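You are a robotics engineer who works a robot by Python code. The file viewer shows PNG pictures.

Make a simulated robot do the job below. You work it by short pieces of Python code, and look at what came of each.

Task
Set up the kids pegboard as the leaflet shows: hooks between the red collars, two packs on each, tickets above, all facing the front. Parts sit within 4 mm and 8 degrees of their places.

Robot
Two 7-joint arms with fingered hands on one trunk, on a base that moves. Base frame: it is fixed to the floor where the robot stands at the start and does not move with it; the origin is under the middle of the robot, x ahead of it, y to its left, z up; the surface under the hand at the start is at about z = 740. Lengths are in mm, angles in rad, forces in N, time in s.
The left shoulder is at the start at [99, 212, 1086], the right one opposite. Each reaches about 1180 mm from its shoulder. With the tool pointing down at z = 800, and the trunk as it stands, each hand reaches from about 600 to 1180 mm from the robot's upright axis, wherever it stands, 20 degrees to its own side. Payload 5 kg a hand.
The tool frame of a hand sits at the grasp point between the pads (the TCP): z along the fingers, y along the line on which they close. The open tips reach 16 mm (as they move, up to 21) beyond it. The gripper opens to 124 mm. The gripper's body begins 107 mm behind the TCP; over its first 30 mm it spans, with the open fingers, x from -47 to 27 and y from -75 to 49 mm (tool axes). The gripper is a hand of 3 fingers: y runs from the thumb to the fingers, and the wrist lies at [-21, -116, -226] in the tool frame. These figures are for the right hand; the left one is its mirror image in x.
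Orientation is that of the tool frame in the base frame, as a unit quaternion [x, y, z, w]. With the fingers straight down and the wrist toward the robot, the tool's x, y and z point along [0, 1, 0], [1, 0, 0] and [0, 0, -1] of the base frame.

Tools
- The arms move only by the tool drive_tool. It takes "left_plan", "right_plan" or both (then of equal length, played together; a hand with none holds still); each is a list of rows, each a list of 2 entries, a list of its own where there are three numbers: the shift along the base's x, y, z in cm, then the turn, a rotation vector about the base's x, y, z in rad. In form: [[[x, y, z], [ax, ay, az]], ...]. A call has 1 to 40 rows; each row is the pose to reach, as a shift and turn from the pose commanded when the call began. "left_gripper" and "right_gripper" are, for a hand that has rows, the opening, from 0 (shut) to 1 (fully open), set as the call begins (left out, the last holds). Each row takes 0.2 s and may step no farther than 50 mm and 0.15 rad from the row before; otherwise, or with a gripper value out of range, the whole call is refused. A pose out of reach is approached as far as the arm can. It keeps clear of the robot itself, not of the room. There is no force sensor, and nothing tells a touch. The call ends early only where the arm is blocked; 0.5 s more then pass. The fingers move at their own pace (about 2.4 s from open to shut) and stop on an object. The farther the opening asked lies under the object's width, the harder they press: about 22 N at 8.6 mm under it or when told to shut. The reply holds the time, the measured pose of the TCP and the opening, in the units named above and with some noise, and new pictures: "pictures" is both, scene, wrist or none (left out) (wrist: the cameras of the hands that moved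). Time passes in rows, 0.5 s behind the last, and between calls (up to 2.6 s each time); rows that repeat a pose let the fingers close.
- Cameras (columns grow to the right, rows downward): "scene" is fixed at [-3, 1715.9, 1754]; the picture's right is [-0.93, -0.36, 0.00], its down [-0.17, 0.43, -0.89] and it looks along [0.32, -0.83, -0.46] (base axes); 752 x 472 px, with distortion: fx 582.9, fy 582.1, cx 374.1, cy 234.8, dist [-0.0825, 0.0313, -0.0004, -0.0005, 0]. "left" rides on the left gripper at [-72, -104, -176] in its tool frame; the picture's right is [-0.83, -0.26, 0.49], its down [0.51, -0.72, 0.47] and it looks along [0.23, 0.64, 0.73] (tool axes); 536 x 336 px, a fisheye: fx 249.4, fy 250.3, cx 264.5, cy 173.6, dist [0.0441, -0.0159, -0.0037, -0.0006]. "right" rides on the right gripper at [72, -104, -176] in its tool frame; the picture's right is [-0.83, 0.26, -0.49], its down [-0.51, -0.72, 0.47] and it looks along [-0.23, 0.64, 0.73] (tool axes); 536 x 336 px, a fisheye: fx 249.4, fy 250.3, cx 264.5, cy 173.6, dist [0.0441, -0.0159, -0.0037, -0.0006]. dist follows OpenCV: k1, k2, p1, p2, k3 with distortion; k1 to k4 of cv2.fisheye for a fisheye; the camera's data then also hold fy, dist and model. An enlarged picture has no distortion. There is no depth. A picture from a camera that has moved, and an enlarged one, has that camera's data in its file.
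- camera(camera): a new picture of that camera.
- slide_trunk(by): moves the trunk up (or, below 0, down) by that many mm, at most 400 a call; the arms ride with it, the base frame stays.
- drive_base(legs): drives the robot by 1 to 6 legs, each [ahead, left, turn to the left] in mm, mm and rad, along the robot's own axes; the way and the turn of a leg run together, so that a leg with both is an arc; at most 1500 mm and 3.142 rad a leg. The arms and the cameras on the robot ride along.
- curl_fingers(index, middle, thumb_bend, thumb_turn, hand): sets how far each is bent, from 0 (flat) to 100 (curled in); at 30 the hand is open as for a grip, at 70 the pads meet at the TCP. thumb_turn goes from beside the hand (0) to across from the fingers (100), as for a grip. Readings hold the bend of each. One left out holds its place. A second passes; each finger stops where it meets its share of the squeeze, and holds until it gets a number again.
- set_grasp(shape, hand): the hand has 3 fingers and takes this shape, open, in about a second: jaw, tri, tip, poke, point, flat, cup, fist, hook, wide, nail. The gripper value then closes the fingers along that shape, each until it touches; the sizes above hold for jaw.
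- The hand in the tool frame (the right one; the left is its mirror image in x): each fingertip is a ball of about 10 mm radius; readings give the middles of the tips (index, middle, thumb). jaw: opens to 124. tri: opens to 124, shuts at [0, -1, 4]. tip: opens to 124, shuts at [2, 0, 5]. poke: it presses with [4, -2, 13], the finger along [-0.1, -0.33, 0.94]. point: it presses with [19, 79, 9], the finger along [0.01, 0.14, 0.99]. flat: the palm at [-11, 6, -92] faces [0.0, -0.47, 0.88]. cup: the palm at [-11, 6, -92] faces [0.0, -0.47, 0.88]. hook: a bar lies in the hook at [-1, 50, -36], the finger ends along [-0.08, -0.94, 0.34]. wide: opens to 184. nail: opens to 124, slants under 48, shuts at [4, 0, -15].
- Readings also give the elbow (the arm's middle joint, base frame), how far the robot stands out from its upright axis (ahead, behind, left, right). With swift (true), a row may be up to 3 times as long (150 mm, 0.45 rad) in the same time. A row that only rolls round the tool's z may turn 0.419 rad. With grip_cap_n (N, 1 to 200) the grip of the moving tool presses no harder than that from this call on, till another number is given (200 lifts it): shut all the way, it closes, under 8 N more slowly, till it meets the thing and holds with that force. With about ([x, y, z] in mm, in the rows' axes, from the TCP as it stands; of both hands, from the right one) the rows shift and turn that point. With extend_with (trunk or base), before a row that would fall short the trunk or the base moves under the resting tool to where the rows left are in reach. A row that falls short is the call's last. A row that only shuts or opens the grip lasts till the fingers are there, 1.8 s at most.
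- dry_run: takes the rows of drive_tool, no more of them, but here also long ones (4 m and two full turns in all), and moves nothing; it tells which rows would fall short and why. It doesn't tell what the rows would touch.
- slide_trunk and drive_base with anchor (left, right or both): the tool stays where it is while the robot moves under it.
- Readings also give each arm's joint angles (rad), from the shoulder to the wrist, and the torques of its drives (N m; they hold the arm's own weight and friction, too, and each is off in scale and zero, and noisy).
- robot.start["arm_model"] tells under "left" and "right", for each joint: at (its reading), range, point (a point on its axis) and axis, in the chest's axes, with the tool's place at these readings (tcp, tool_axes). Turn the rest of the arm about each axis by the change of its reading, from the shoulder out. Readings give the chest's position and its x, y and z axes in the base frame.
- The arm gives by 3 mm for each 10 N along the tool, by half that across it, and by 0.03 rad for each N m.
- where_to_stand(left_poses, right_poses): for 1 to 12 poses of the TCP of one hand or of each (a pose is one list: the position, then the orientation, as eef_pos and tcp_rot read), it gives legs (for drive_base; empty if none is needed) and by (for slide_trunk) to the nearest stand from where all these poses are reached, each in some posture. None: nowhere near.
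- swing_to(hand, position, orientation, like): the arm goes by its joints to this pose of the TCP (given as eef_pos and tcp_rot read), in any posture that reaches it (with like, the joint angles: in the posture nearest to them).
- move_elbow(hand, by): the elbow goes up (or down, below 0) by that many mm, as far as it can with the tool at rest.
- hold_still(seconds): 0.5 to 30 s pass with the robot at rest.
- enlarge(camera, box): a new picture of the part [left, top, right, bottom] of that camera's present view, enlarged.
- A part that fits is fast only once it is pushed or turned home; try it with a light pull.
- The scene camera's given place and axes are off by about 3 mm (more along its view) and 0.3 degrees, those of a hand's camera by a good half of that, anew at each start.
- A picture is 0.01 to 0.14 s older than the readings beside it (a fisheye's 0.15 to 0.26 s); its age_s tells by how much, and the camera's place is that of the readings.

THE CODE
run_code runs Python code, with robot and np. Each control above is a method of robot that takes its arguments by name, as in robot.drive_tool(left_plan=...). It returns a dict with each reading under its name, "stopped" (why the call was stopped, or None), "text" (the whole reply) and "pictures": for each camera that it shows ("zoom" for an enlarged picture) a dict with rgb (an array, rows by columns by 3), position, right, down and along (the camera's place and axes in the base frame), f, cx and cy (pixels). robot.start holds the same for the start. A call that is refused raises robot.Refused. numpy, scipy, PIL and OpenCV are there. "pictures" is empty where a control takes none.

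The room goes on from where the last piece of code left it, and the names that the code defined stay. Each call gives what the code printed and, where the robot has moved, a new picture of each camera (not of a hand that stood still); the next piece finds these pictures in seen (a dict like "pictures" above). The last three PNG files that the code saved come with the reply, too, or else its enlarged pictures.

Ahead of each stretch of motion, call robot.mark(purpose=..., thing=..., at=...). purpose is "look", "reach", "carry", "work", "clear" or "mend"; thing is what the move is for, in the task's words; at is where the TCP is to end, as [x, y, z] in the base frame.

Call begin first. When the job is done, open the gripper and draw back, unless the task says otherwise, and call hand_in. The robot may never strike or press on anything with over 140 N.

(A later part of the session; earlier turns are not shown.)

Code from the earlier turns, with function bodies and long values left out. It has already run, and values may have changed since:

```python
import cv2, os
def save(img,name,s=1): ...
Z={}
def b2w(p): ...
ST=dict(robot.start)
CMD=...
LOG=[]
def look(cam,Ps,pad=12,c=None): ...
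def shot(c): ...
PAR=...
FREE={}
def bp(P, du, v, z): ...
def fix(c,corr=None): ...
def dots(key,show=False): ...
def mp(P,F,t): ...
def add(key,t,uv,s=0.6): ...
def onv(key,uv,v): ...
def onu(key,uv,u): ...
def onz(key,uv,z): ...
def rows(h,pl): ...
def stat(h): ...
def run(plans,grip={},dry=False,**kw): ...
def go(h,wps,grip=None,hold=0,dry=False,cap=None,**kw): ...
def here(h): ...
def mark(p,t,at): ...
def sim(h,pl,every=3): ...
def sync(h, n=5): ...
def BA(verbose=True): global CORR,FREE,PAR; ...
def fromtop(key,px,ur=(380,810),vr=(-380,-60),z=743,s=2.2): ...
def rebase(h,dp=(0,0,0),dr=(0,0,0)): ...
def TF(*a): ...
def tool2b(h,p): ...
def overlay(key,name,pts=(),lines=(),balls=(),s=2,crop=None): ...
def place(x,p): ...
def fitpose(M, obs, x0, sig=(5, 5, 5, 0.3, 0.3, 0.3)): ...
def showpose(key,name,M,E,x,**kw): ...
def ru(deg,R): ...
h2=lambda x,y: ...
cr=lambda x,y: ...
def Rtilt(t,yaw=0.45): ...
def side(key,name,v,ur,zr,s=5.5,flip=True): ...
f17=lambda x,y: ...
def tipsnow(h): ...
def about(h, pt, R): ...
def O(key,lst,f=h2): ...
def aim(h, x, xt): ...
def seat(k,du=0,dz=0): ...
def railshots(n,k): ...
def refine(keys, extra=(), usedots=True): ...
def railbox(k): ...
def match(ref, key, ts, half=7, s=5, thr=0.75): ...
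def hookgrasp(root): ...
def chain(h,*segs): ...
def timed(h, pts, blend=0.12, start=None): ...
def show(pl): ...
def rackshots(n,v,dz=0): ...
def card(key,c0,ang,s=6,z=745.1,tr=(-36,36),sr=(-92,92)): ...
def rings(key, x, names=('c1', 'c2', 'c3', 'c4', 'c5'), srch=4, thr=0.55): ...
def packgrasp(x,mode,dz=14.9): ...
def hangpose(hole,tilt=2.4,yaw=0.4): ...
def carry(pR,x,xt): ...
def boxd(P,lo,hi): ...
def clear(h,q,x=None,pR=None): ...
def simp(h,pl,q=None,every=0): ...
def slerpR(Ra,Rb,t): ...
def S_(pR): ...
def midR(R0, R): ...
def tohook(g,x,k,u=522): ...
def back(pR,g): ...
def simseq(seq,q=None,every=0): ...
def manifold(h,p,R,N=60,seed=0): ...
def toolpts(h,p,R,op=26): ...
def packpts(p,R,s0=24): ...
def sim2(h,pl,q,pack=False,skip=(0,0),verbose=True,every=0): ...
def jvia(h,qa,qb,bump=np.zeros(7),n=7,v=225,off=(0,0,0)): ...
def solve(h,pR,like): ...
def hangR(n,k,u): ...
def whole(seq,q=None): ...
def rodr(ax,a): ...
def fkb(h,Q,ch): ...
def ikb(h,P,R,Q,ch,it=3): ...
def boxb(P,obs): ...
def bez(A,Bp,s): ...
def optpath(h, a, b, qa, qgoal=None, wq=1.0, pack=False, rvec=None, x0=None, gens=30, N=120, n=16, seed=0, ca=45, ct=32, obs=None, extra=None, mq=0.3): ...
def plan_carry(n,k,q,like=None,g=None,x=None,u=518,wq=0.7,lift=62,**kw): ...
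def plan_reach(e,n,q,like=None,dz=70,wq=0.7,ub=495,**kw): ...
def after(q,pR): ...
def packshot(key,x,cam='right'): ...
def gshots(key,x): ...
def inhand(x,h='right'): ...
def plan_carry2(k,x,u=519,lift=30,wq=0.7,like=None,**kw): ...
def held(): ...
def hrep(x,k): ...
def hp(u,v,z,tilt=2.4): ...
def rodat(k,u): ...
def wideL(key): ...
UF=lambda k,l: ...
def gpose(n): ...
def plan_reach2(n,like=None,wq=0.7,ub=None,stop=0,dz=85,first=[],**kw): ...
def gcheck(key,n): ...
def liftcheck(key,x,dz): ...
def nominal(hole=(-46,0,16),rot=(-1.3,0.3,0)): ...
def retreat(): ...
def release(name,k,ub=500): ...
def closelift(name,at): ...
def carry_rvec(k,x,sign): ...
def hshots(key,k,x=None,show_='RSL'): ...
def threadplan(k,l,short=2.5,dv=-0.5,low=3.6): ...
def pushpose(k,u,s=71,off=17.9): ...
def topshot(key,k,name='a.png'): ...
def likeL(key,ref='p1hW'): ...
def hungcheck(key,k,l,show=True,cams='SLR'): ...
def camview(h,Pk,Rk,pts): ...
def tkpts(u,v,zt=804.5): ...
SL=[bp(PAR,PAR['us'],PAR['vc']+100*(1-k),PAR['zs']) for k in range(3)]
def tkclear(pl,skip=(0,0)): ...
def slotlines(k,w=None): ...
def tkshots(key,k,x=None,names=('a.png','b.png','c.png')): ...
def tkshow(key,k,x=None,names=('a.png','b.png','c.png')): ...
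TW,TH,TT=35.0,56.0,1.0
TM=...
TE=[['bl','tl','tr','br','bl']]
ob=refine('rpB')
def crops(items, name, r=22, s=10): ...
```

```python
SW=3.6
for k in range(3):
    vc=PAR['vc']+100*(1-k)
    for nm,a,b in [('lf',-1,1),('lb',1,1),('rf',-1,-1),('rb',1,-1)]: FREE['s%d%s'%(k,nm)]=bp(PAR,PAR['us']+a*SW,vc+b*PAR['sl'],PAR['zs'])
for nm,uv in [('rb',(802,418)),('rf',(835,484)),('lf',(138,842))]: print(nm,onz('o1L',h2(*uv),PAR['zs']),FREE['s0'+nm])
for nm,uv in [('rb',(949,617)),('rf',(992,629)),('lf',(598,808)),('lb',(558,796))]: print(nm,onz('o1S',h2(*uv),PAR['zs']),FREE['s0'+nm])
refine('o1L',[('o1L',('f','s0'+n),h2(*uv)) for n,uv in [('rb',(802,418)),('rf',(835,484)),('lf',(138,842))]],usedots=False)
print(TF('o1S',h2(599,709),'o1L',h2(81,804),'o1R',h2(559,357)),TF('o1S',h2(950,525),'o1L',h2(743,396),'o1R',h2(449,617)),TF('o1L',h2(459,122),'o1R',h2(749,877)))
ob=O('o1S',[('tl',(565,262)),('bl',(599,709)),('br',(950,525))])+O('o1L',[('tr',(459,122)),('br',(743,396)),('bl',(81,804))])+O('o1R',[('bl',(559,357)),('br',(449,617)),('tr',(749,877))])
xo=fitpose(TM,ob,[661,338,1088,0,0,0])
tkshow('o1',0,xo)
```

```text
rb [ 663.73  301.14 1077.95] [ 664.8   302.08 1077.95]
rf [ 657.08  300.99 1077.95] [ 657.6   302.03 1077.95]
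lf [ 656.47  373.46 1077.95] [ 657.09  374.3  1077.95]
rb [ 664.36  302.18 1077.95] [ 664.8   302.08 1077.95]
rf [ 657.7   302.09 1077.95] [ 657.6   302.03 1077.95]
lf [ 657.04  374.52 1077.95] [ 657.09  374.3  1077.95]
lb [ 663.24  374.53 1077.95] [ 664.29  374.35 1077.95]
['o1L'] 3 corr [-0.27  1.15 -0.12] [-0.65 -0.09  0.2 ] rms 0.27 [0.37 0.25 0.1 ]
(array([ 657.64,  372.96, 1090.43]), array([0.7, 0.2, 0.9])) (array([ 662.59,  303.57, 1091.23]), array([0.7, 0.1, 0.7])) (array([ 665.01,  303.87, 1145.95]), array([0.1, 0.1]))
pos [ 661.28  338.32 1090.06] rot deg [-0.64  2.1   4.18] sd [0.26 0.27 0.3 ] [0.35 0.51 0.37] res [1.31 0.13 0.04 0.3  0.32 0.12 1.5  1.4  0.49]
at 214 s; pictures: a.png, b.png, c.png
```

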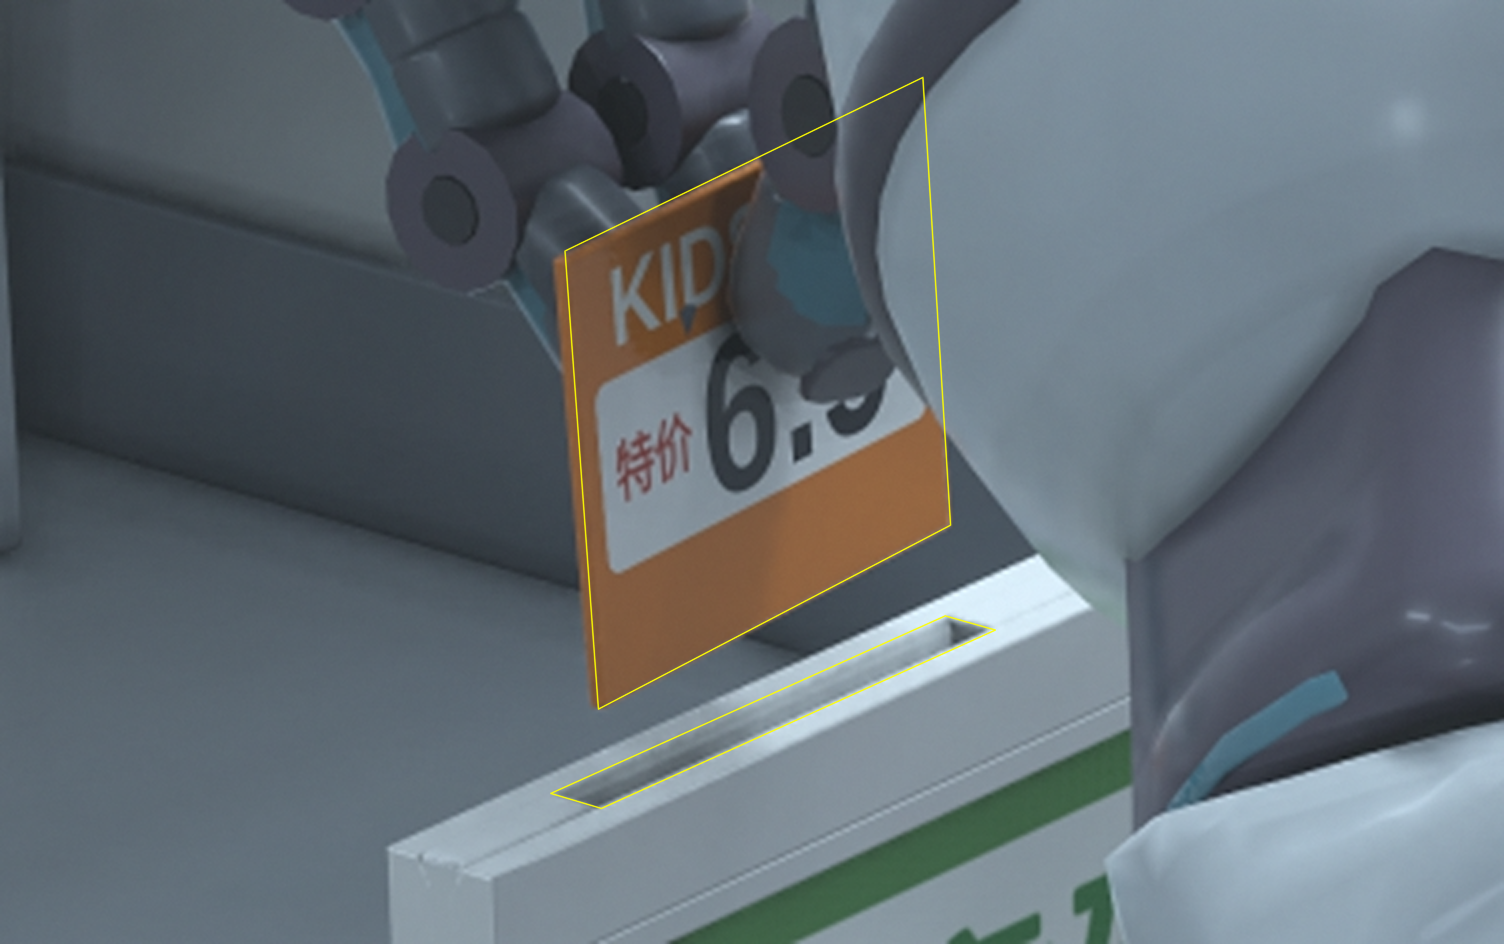

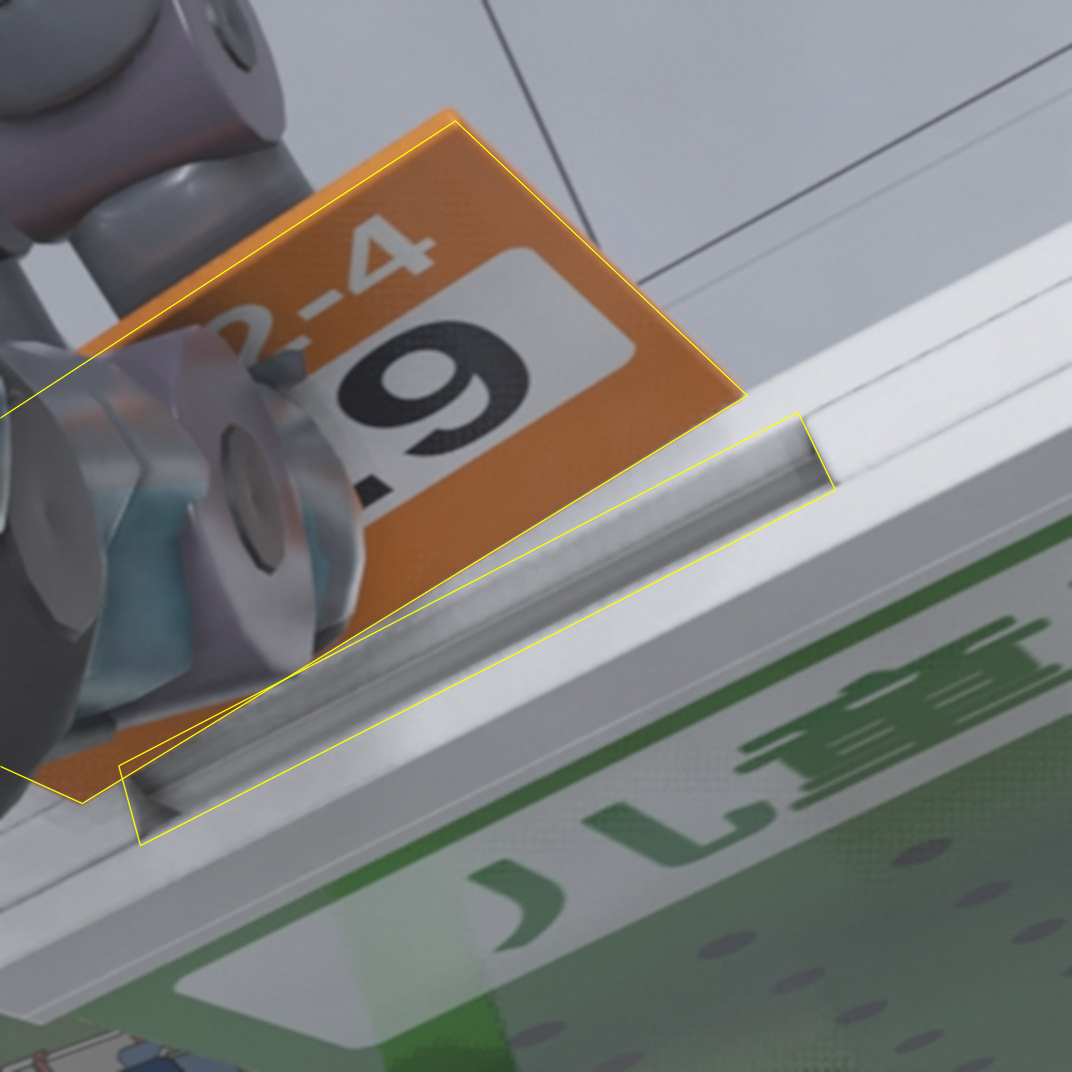

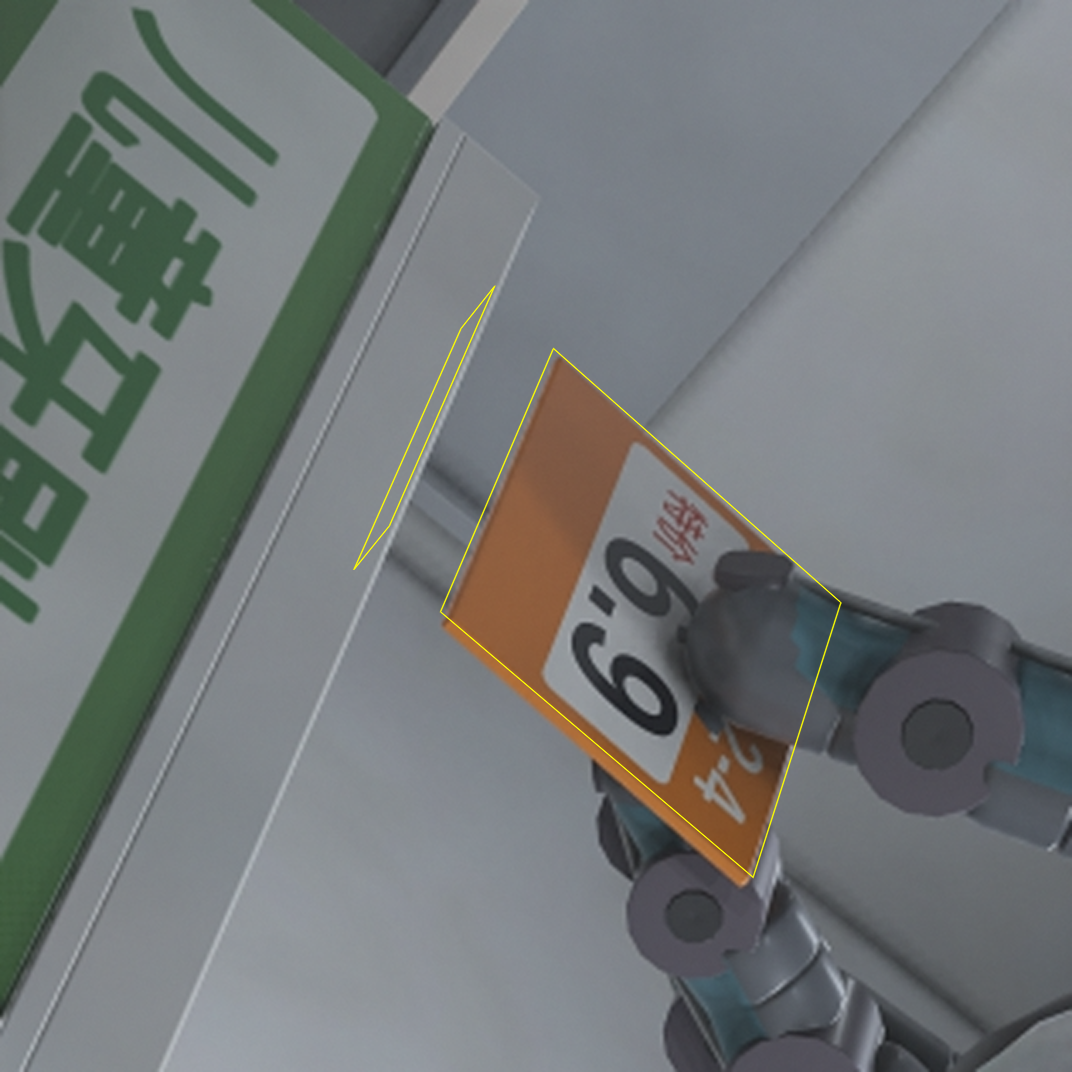

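```python
TH=55.0
TM={'bl':(-TT,TW,0),'br':(-TT,-TW,0),'tl':(-TT,TW,TH),'tr':(-TT,-TW,TH),'bl2':(TT,TW,0),'br2':(TT,-TW,0),'tl2':(TT,TW,TH),'tr2':(TT,-TW,TH)}
ob=O('o1S',[('tl',(565,262)),('bl',(599,709)),('br',(950,525))])+O('o1L',[('tr',(459,122)),('br',(743,396)),('bl',(81,804))])
xo=fitpose(TM,ob,[661,338,1088,0,0,0])
def tgt(k,dz): return np.array([SL[k][0]-0.1,SL[k][1],PAR['zs']+dz,0,0,PAR['yaw']])
p,R=aim('left',xo,tgt(0,2.5));print(p,here('left'))
pl=timed('left',[(p,R,20)]);pl+=[pl[-1]];show(pl)
r=run({'left':pl});print(ST['left_fingertips'])
tkshots('o2',0,tgt(0,2.5))
```

```text
pos [ 661.25  338.41 1090.  ] rot deg [-0.68  2.31  4.39] sd [0.33 0.29 0.33] [0.35 0.58 0.42] res [0.27 0.1  0.13 0.16 0.23 0.15]
[ 659.46  336.96 1125.43] [ 661.75  337.69 1135.  ]
6 rows [(661, 338, 1133), (661, 337, 1131), (660, 337, 1128), (660, 337, 1126), (659, 337, 1125), (659, 337, 1125)]
left t 215.2 cmd [ 659.46  336.96 1125.43] err [-0.17  0.13  0.37] rot [-0.18 -0.86 -1.07] open 0.0 q [ 1.45  0.56 -0.69  1.8   0.73 -1.66  0.59] elb [ 267.  612. 1100.]
[[-8.4, 7.7, 4.4], [14.1, 6.4, 4.7], [-1.4, -8.9, 3.5]]
at 215 s; pictures: scene, left, a.png, b.png, c.png
```

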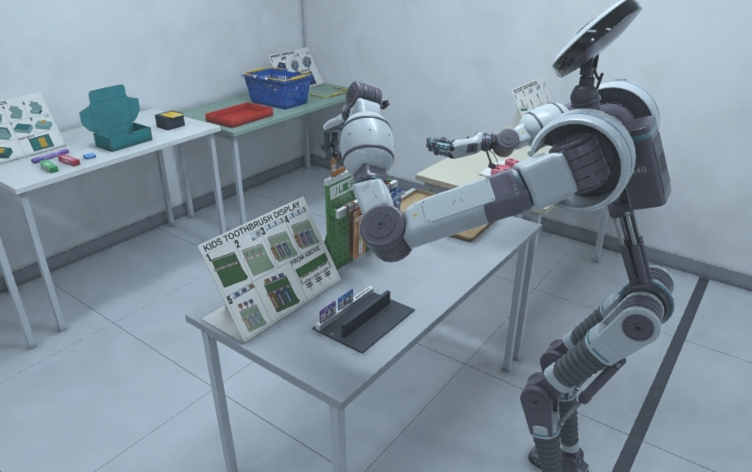

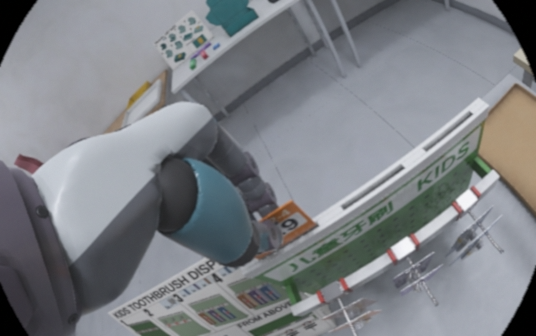

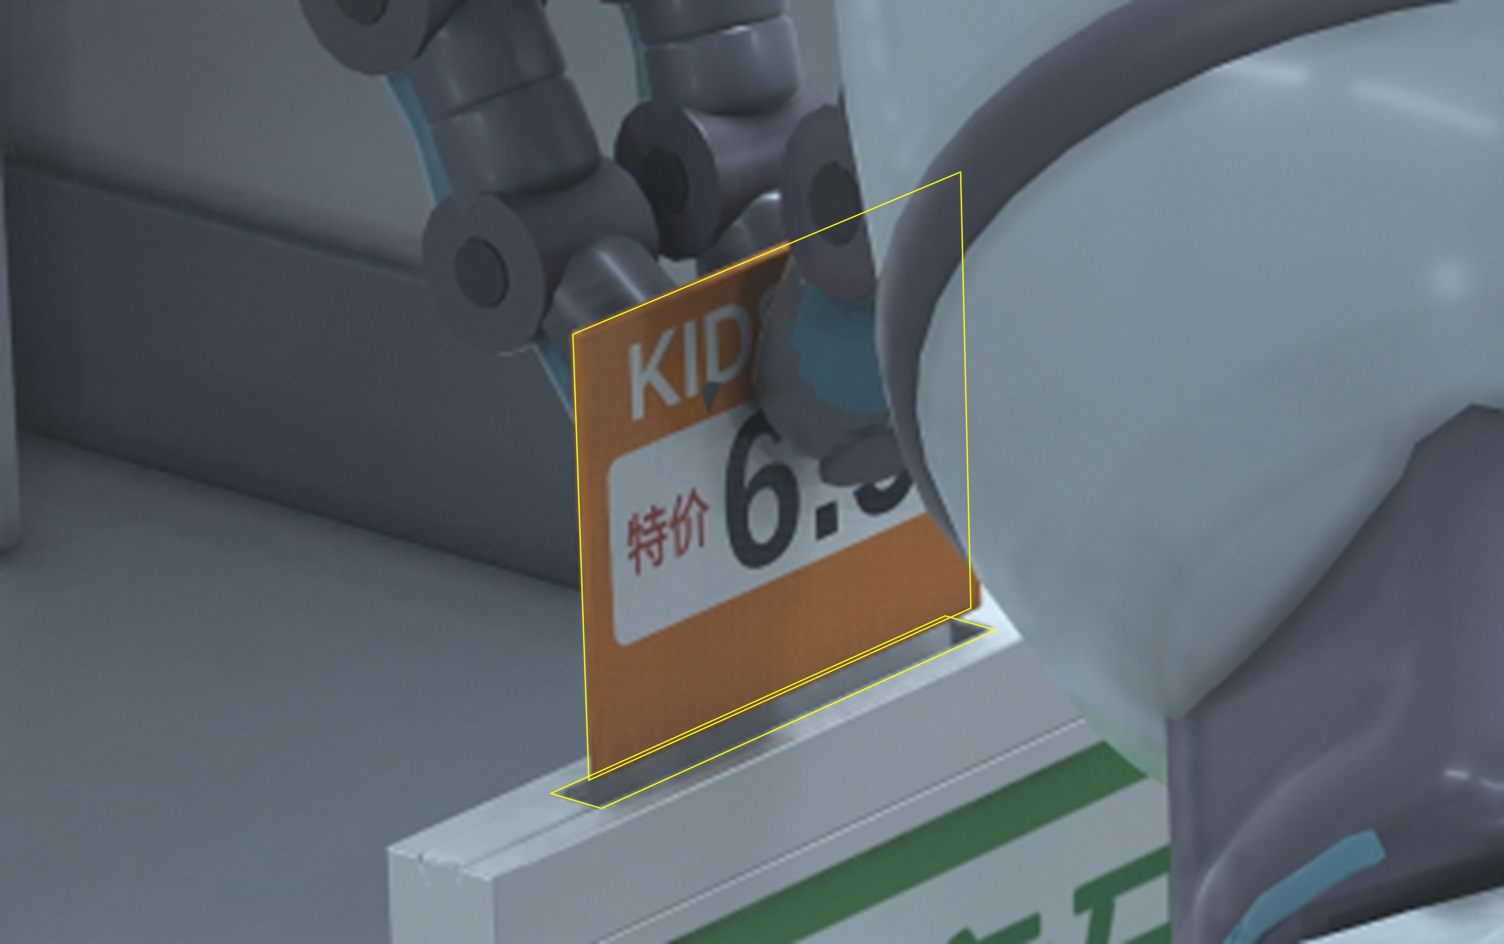

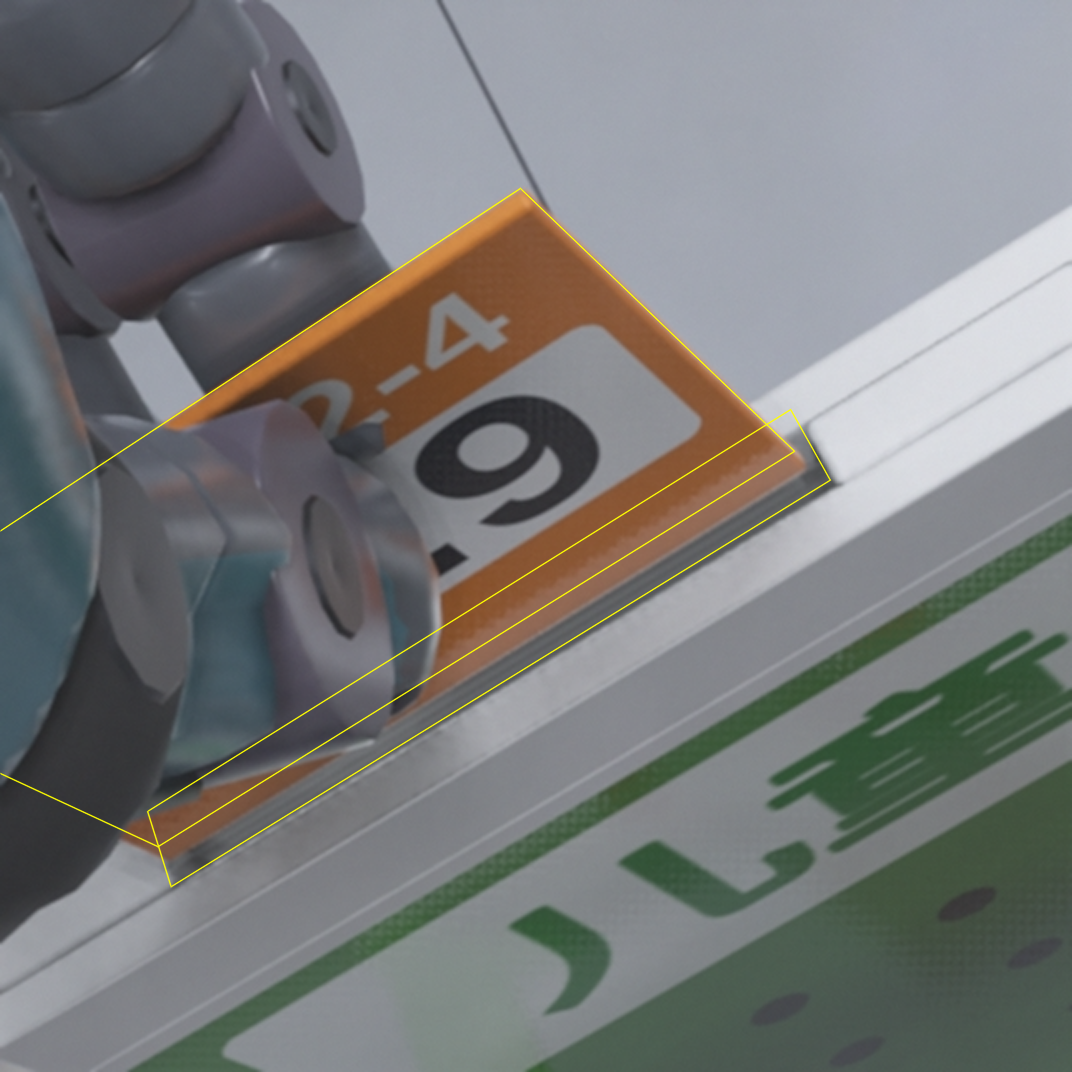

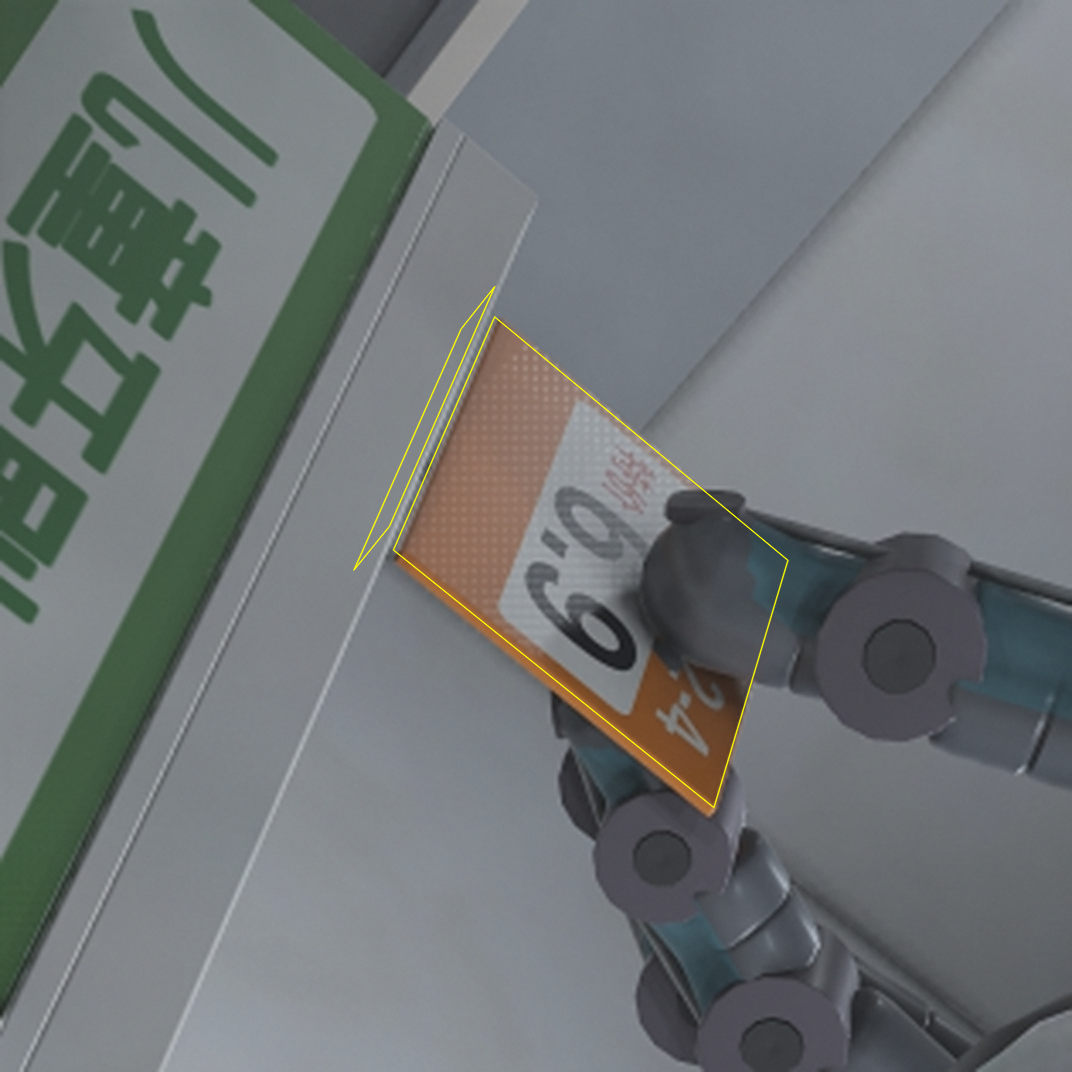

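```python
crops([('o2L',(806,419)),('o2L',(840,483)),('o2L',(178,884)),('o2L',(532,205)),('o2L',(806,462)),('o2L',(166,858)),('o2S',(582,335)),('o2S',(598,778)),('o2S',(980,605)),('o2R',(497,320)),('o2R',(397,553)),('o2R',(716,806))],'a.png',r=18)
```

```text
at 215 s; pictures: a.png
```

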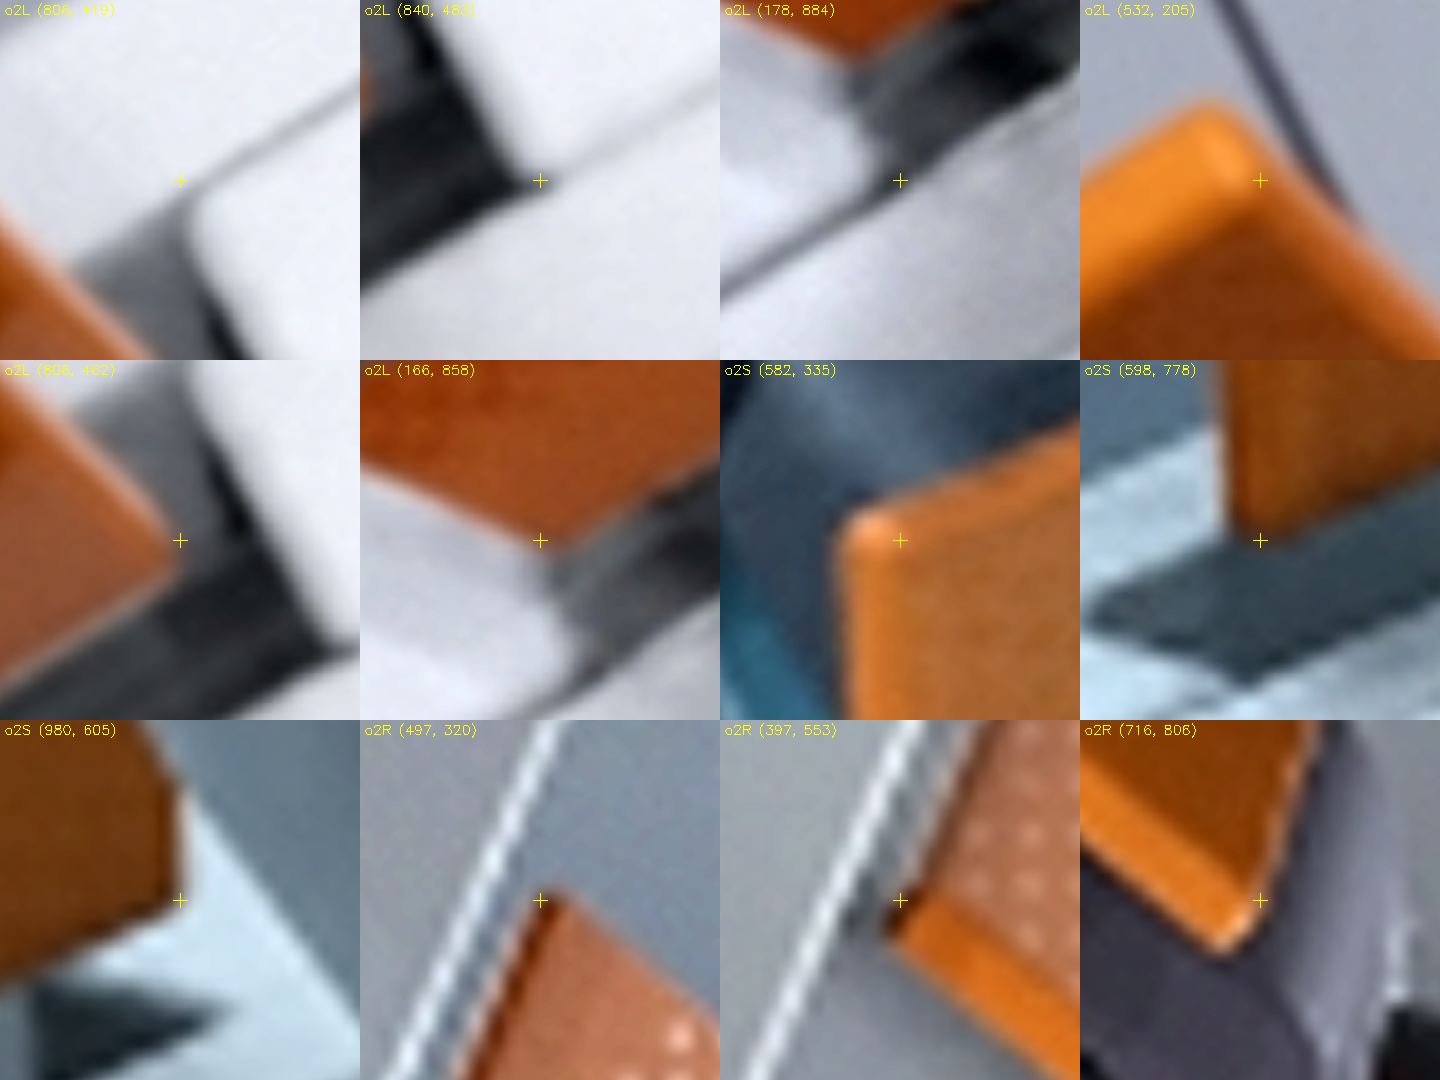

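```python
refine('o2L',[('o2L',('f','s0'+n),h2(*uv)) for n,uv in [('rb',(804,422)),('rf',(839,484)),('lf',(177,886))]],usedots=False)
ob=O('o2S',[('tl',(583,336)),('bl',(600,779)),('br',(981,606))])+O('o2L',[('tr',(532,207)),('br',(807,466)),('bl',(167,861))])
x2=fitpose(TM,ob,[661,338,1080,0,0,0])
print(x2[:3]-tgt(0,2.5)[:3])
for n in('bl','br'): print(n,place(x2,TM[n]),FREE['s0'+n[1]+'f'])
# tie the right camera to the same ticket corners for later use
for i,(n,uv) in enumerate([('bl',(499,317)),('br',(401,549)),('tr',(716,804))]): FREE['tk%d'%i]=place(x2,TM[n])
for i,n in enumerate(['bl','br','tr']): FREE['tko%d'%i]=place(xo,TM[n])
ex=[('o2R',('f','tk%d'%i),h2(*uv)) for i,uv in enumerate([(499,317),(401,549),(716,804)])]+[('o1R',('f','tko%d'%i),h2(*uv)) for i,uv in enumerate([(559,357),(449,617),(749,877)])]
print(shot(Z['o2R']),shot(Z['o1R']))
refine(['rpB'],ex);
```

```text
['o2L'] 3 corr [-0.55  1.06  0.27] [-0.55 -0.35  0.13] rms 0.32 [0.44 0.14 0.3 ]
pos [ 659.49  338.06 1080.95] rot deg [-0.27 -0.28  0.42] sd [0.36 0.29 0.33] [0.35 0.59 0.45] res [0.19 0.25 0.23 0.12 0.16 0.34]
[-1.36 -0.13  0.5 ]
bl [ 658.23  373.05 1080.78] [ 657.09  374.3  1077.95]
br [ 658.75  303.05 1081.11] [ 657.6   302.03 1077.95]
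right331.0_-298.4_1011.4 right331.0_-298.4_1011.4
['rpB'] 34 corr [-0.64  1.52  2.13] [-1.7   1.35 -0.61] rms 0.40 [0.49 0.27 1.25 1.2  1.28 0.44]
at 215 s; pictures: none, as the robot has not moved
```

```python
G=here('left')
pl=timed('left',[(G+[1.4,0.2,-2.5],None,12),(G+[1.4,0.2,-19.3],None,22)]);pl+=[pl[-1]];show(pl)
r=run({'left':pl});print(ST['left_fingertips'],ST['left_joint torques'],LOG[-2]['left_joint torques'])
tkshots('o3',0,tgt(0,-15))
```

```text
8 rows [(660, 337, 1124), (661, 337, 1122), (661, 337, 1118), (661, 337, 1114), (661, 337, 1110), (661, 337, 1107), (661, 337, 1106), (661, 337, 1106)]
left t 216.9 cmd [ 660.86  337.16 1106.13] err [0.95 0.56 2.47] rot [-4.2  -2.75 -2.81] open 0.0 q [ 1.42  0.56 -0.7   1.8   0.71 -1.63  0.59] elb [ 257.  613. 1091.]
[[-8.4, 7.7, 4.4], [14.1, 6.4, 4.7], [-1.4, -8.9, 3.5]] [40.75, 5.33, 13.24, 3.68, -0.23, 0.85, 0.08] [43.12, 4.98, 14.77, 4.47, -0.47, 1.38, 0.13]
at 217 s; pictures: scene, left, a.png, b.png, c.png
```

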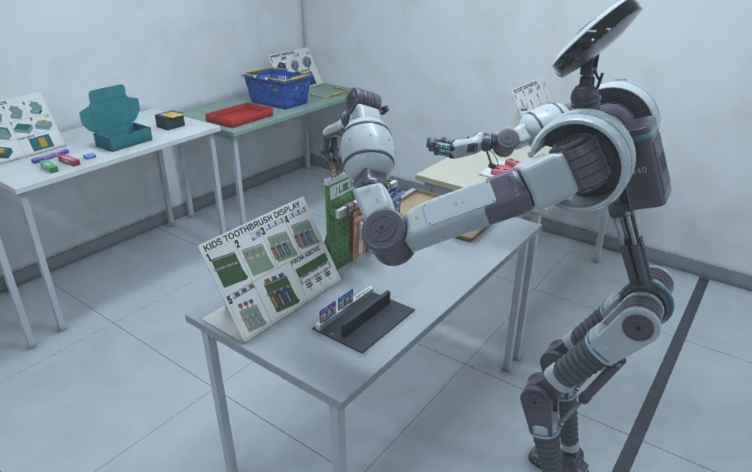

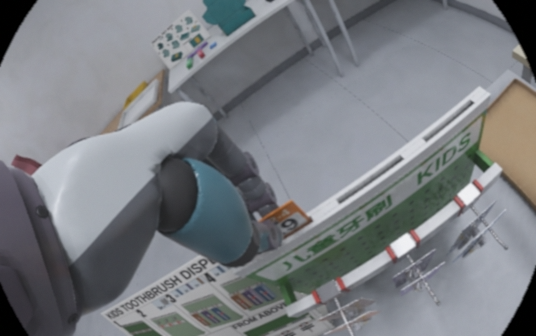

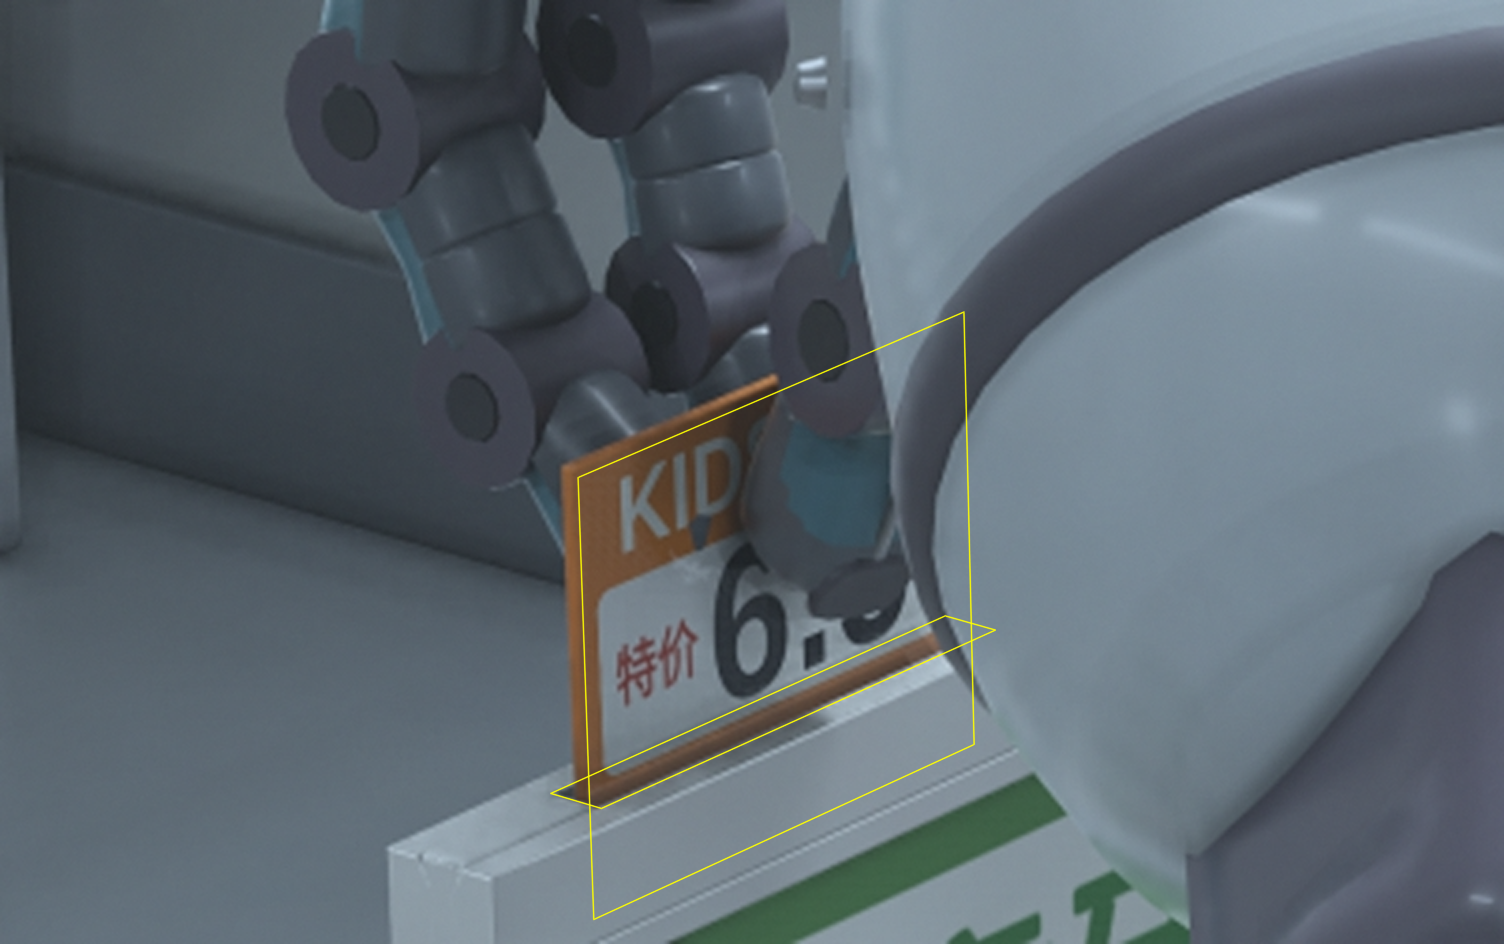

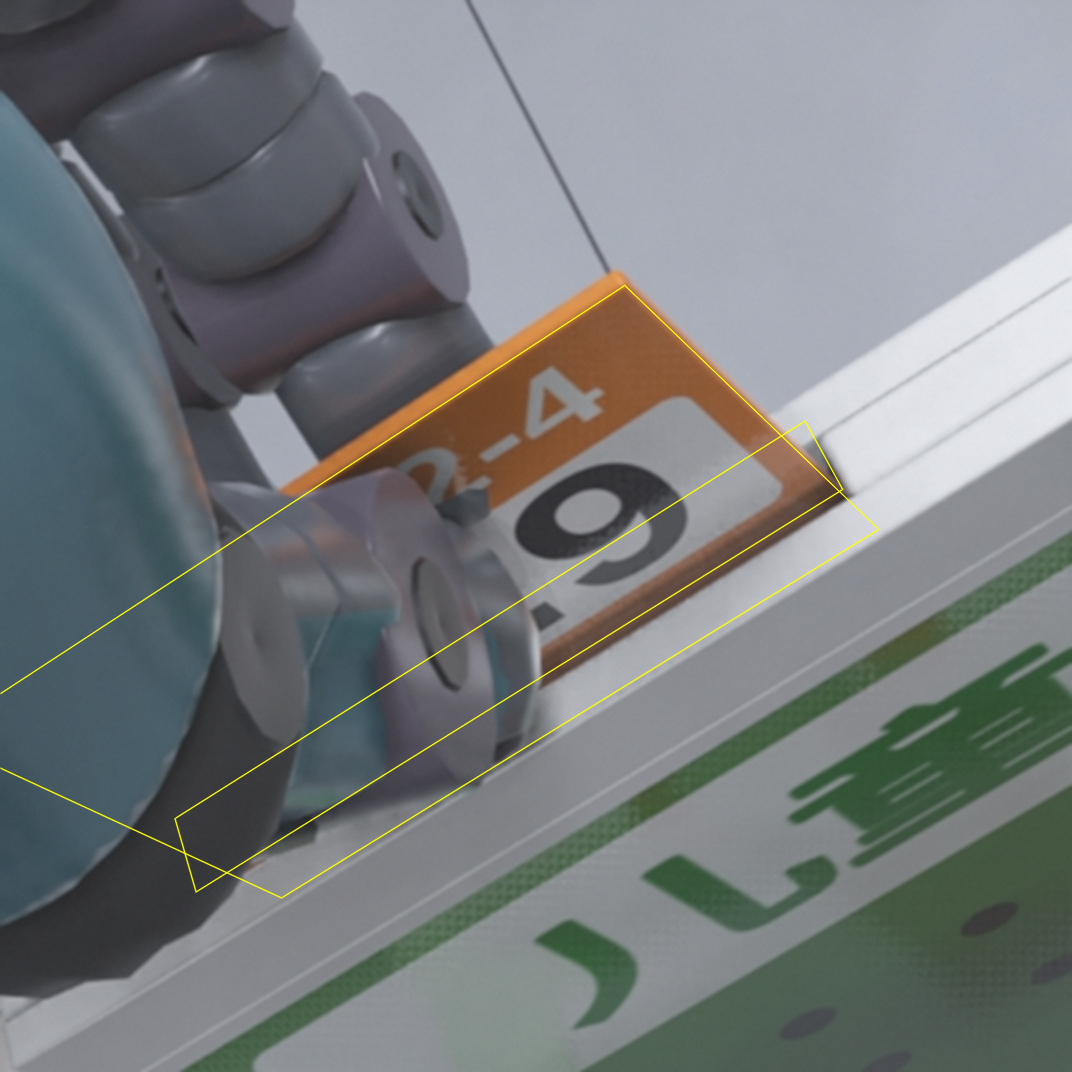

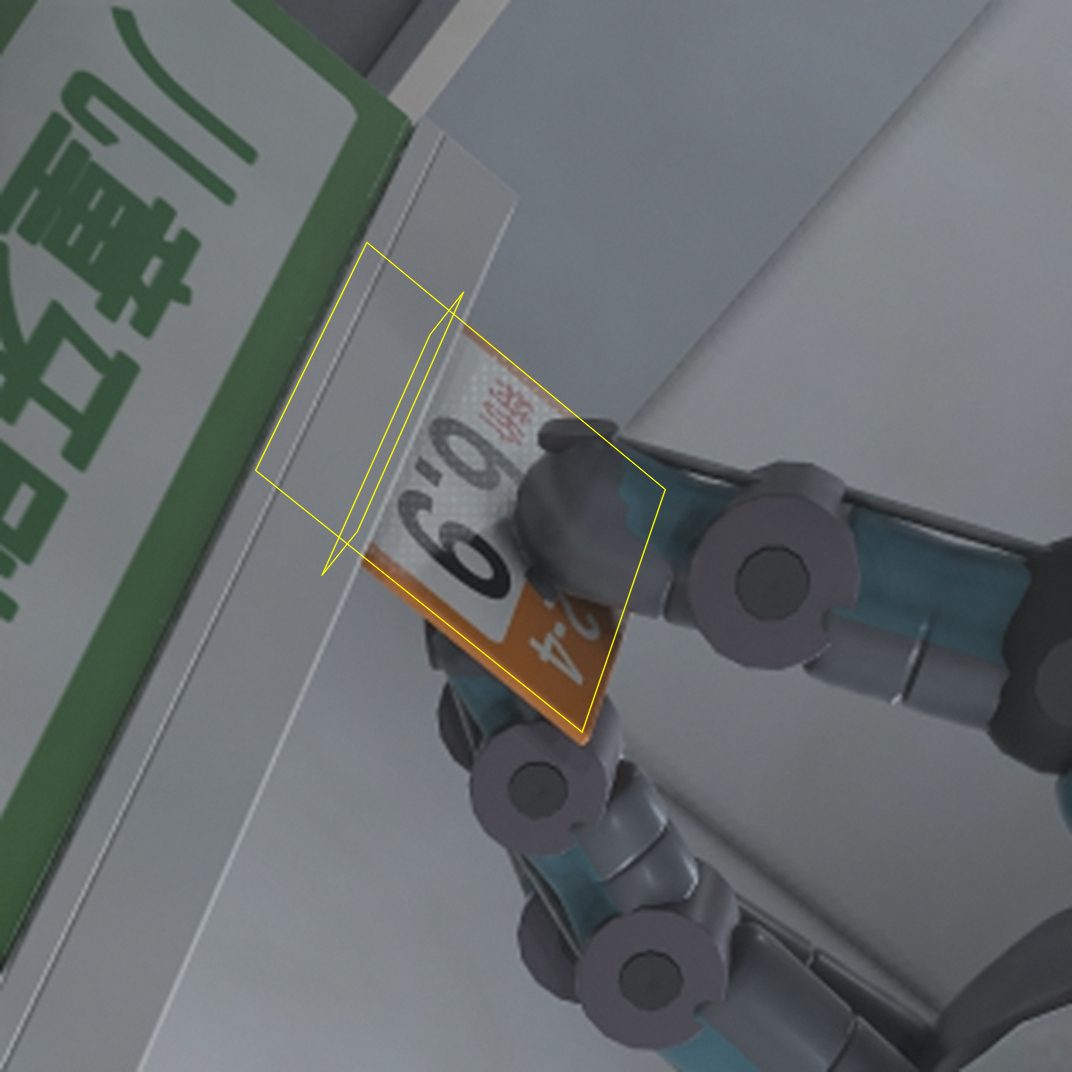

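```python
refine('o3L',[('o3L',('f','s0'+n),h2(*uv)) for n,uv in [('rb',(816,434)),('rf',(850,496))]],usedots=False)
print(TF('o3L',h2(627,284),'o3R',h2(590,735)))
print(onv('o3S',h2(572,468),373.6),onu('o3S',h2(572,468),661))
# height of the strip's lower seam (slot floor) on its front face
print(onu('o3S',h2(900,809),653.2),onu('o3S',h2(495,878),653.0))
crops([('o3S',(572,468)),('o3L',(627,284)),('o3R',(590,735)),('o3S',(900,809))],'a.png',r=18)
```

```text
['o3L'] 2 corr [-0.94  0.88  0.02] [-0.51 -0.56  0.17] rms 0.17 [0.22 0.09]
(array([ 660.01,  303.11, 1119.25]), array([0.3, 0.3]))
[ 660.04  373.6  1119.09] [ 661.    372.53 1118.55]
[ 653.2   325.05 1063.14] [ 653.    397.21 1077.43]
at 217 s; pictures: a.png
```

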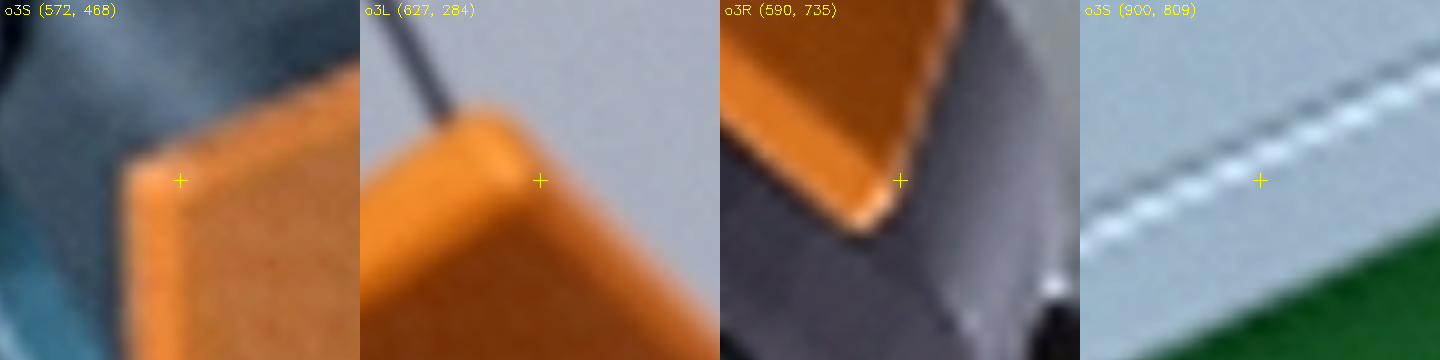

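```python
def tkrelease(name,up=46):
    G=here('left');mark('clear',name,G+[0,0,up])
    pl=[(b2w(G+[0,0,0.7]),CMD['left'][1]),(b2w(G+[0,0,1.5]),CMD['left'][1])]
    pl+=timed('left',[(G+[0,0,up],None,90)],start=pl[-1])
    return run({'left':pl},{'left':0.25})
r=tkrelease('orange ticket')
tkshots('o4',0,tgt(0,-14))
```

```text
left t 219.9 cmd [ 660.86  337.16 1152.13] err [ 0.01 -0.13  0.57] rot [-1.75  0.35  0.05] open 29.9 q [ 1.49  0.55 -0.69  1.79  0.75 -1.68  0.59] elb [ 275.  611. 1118.]
at 220 s; pictures: scene, left, a.png, b.png, c.png
```

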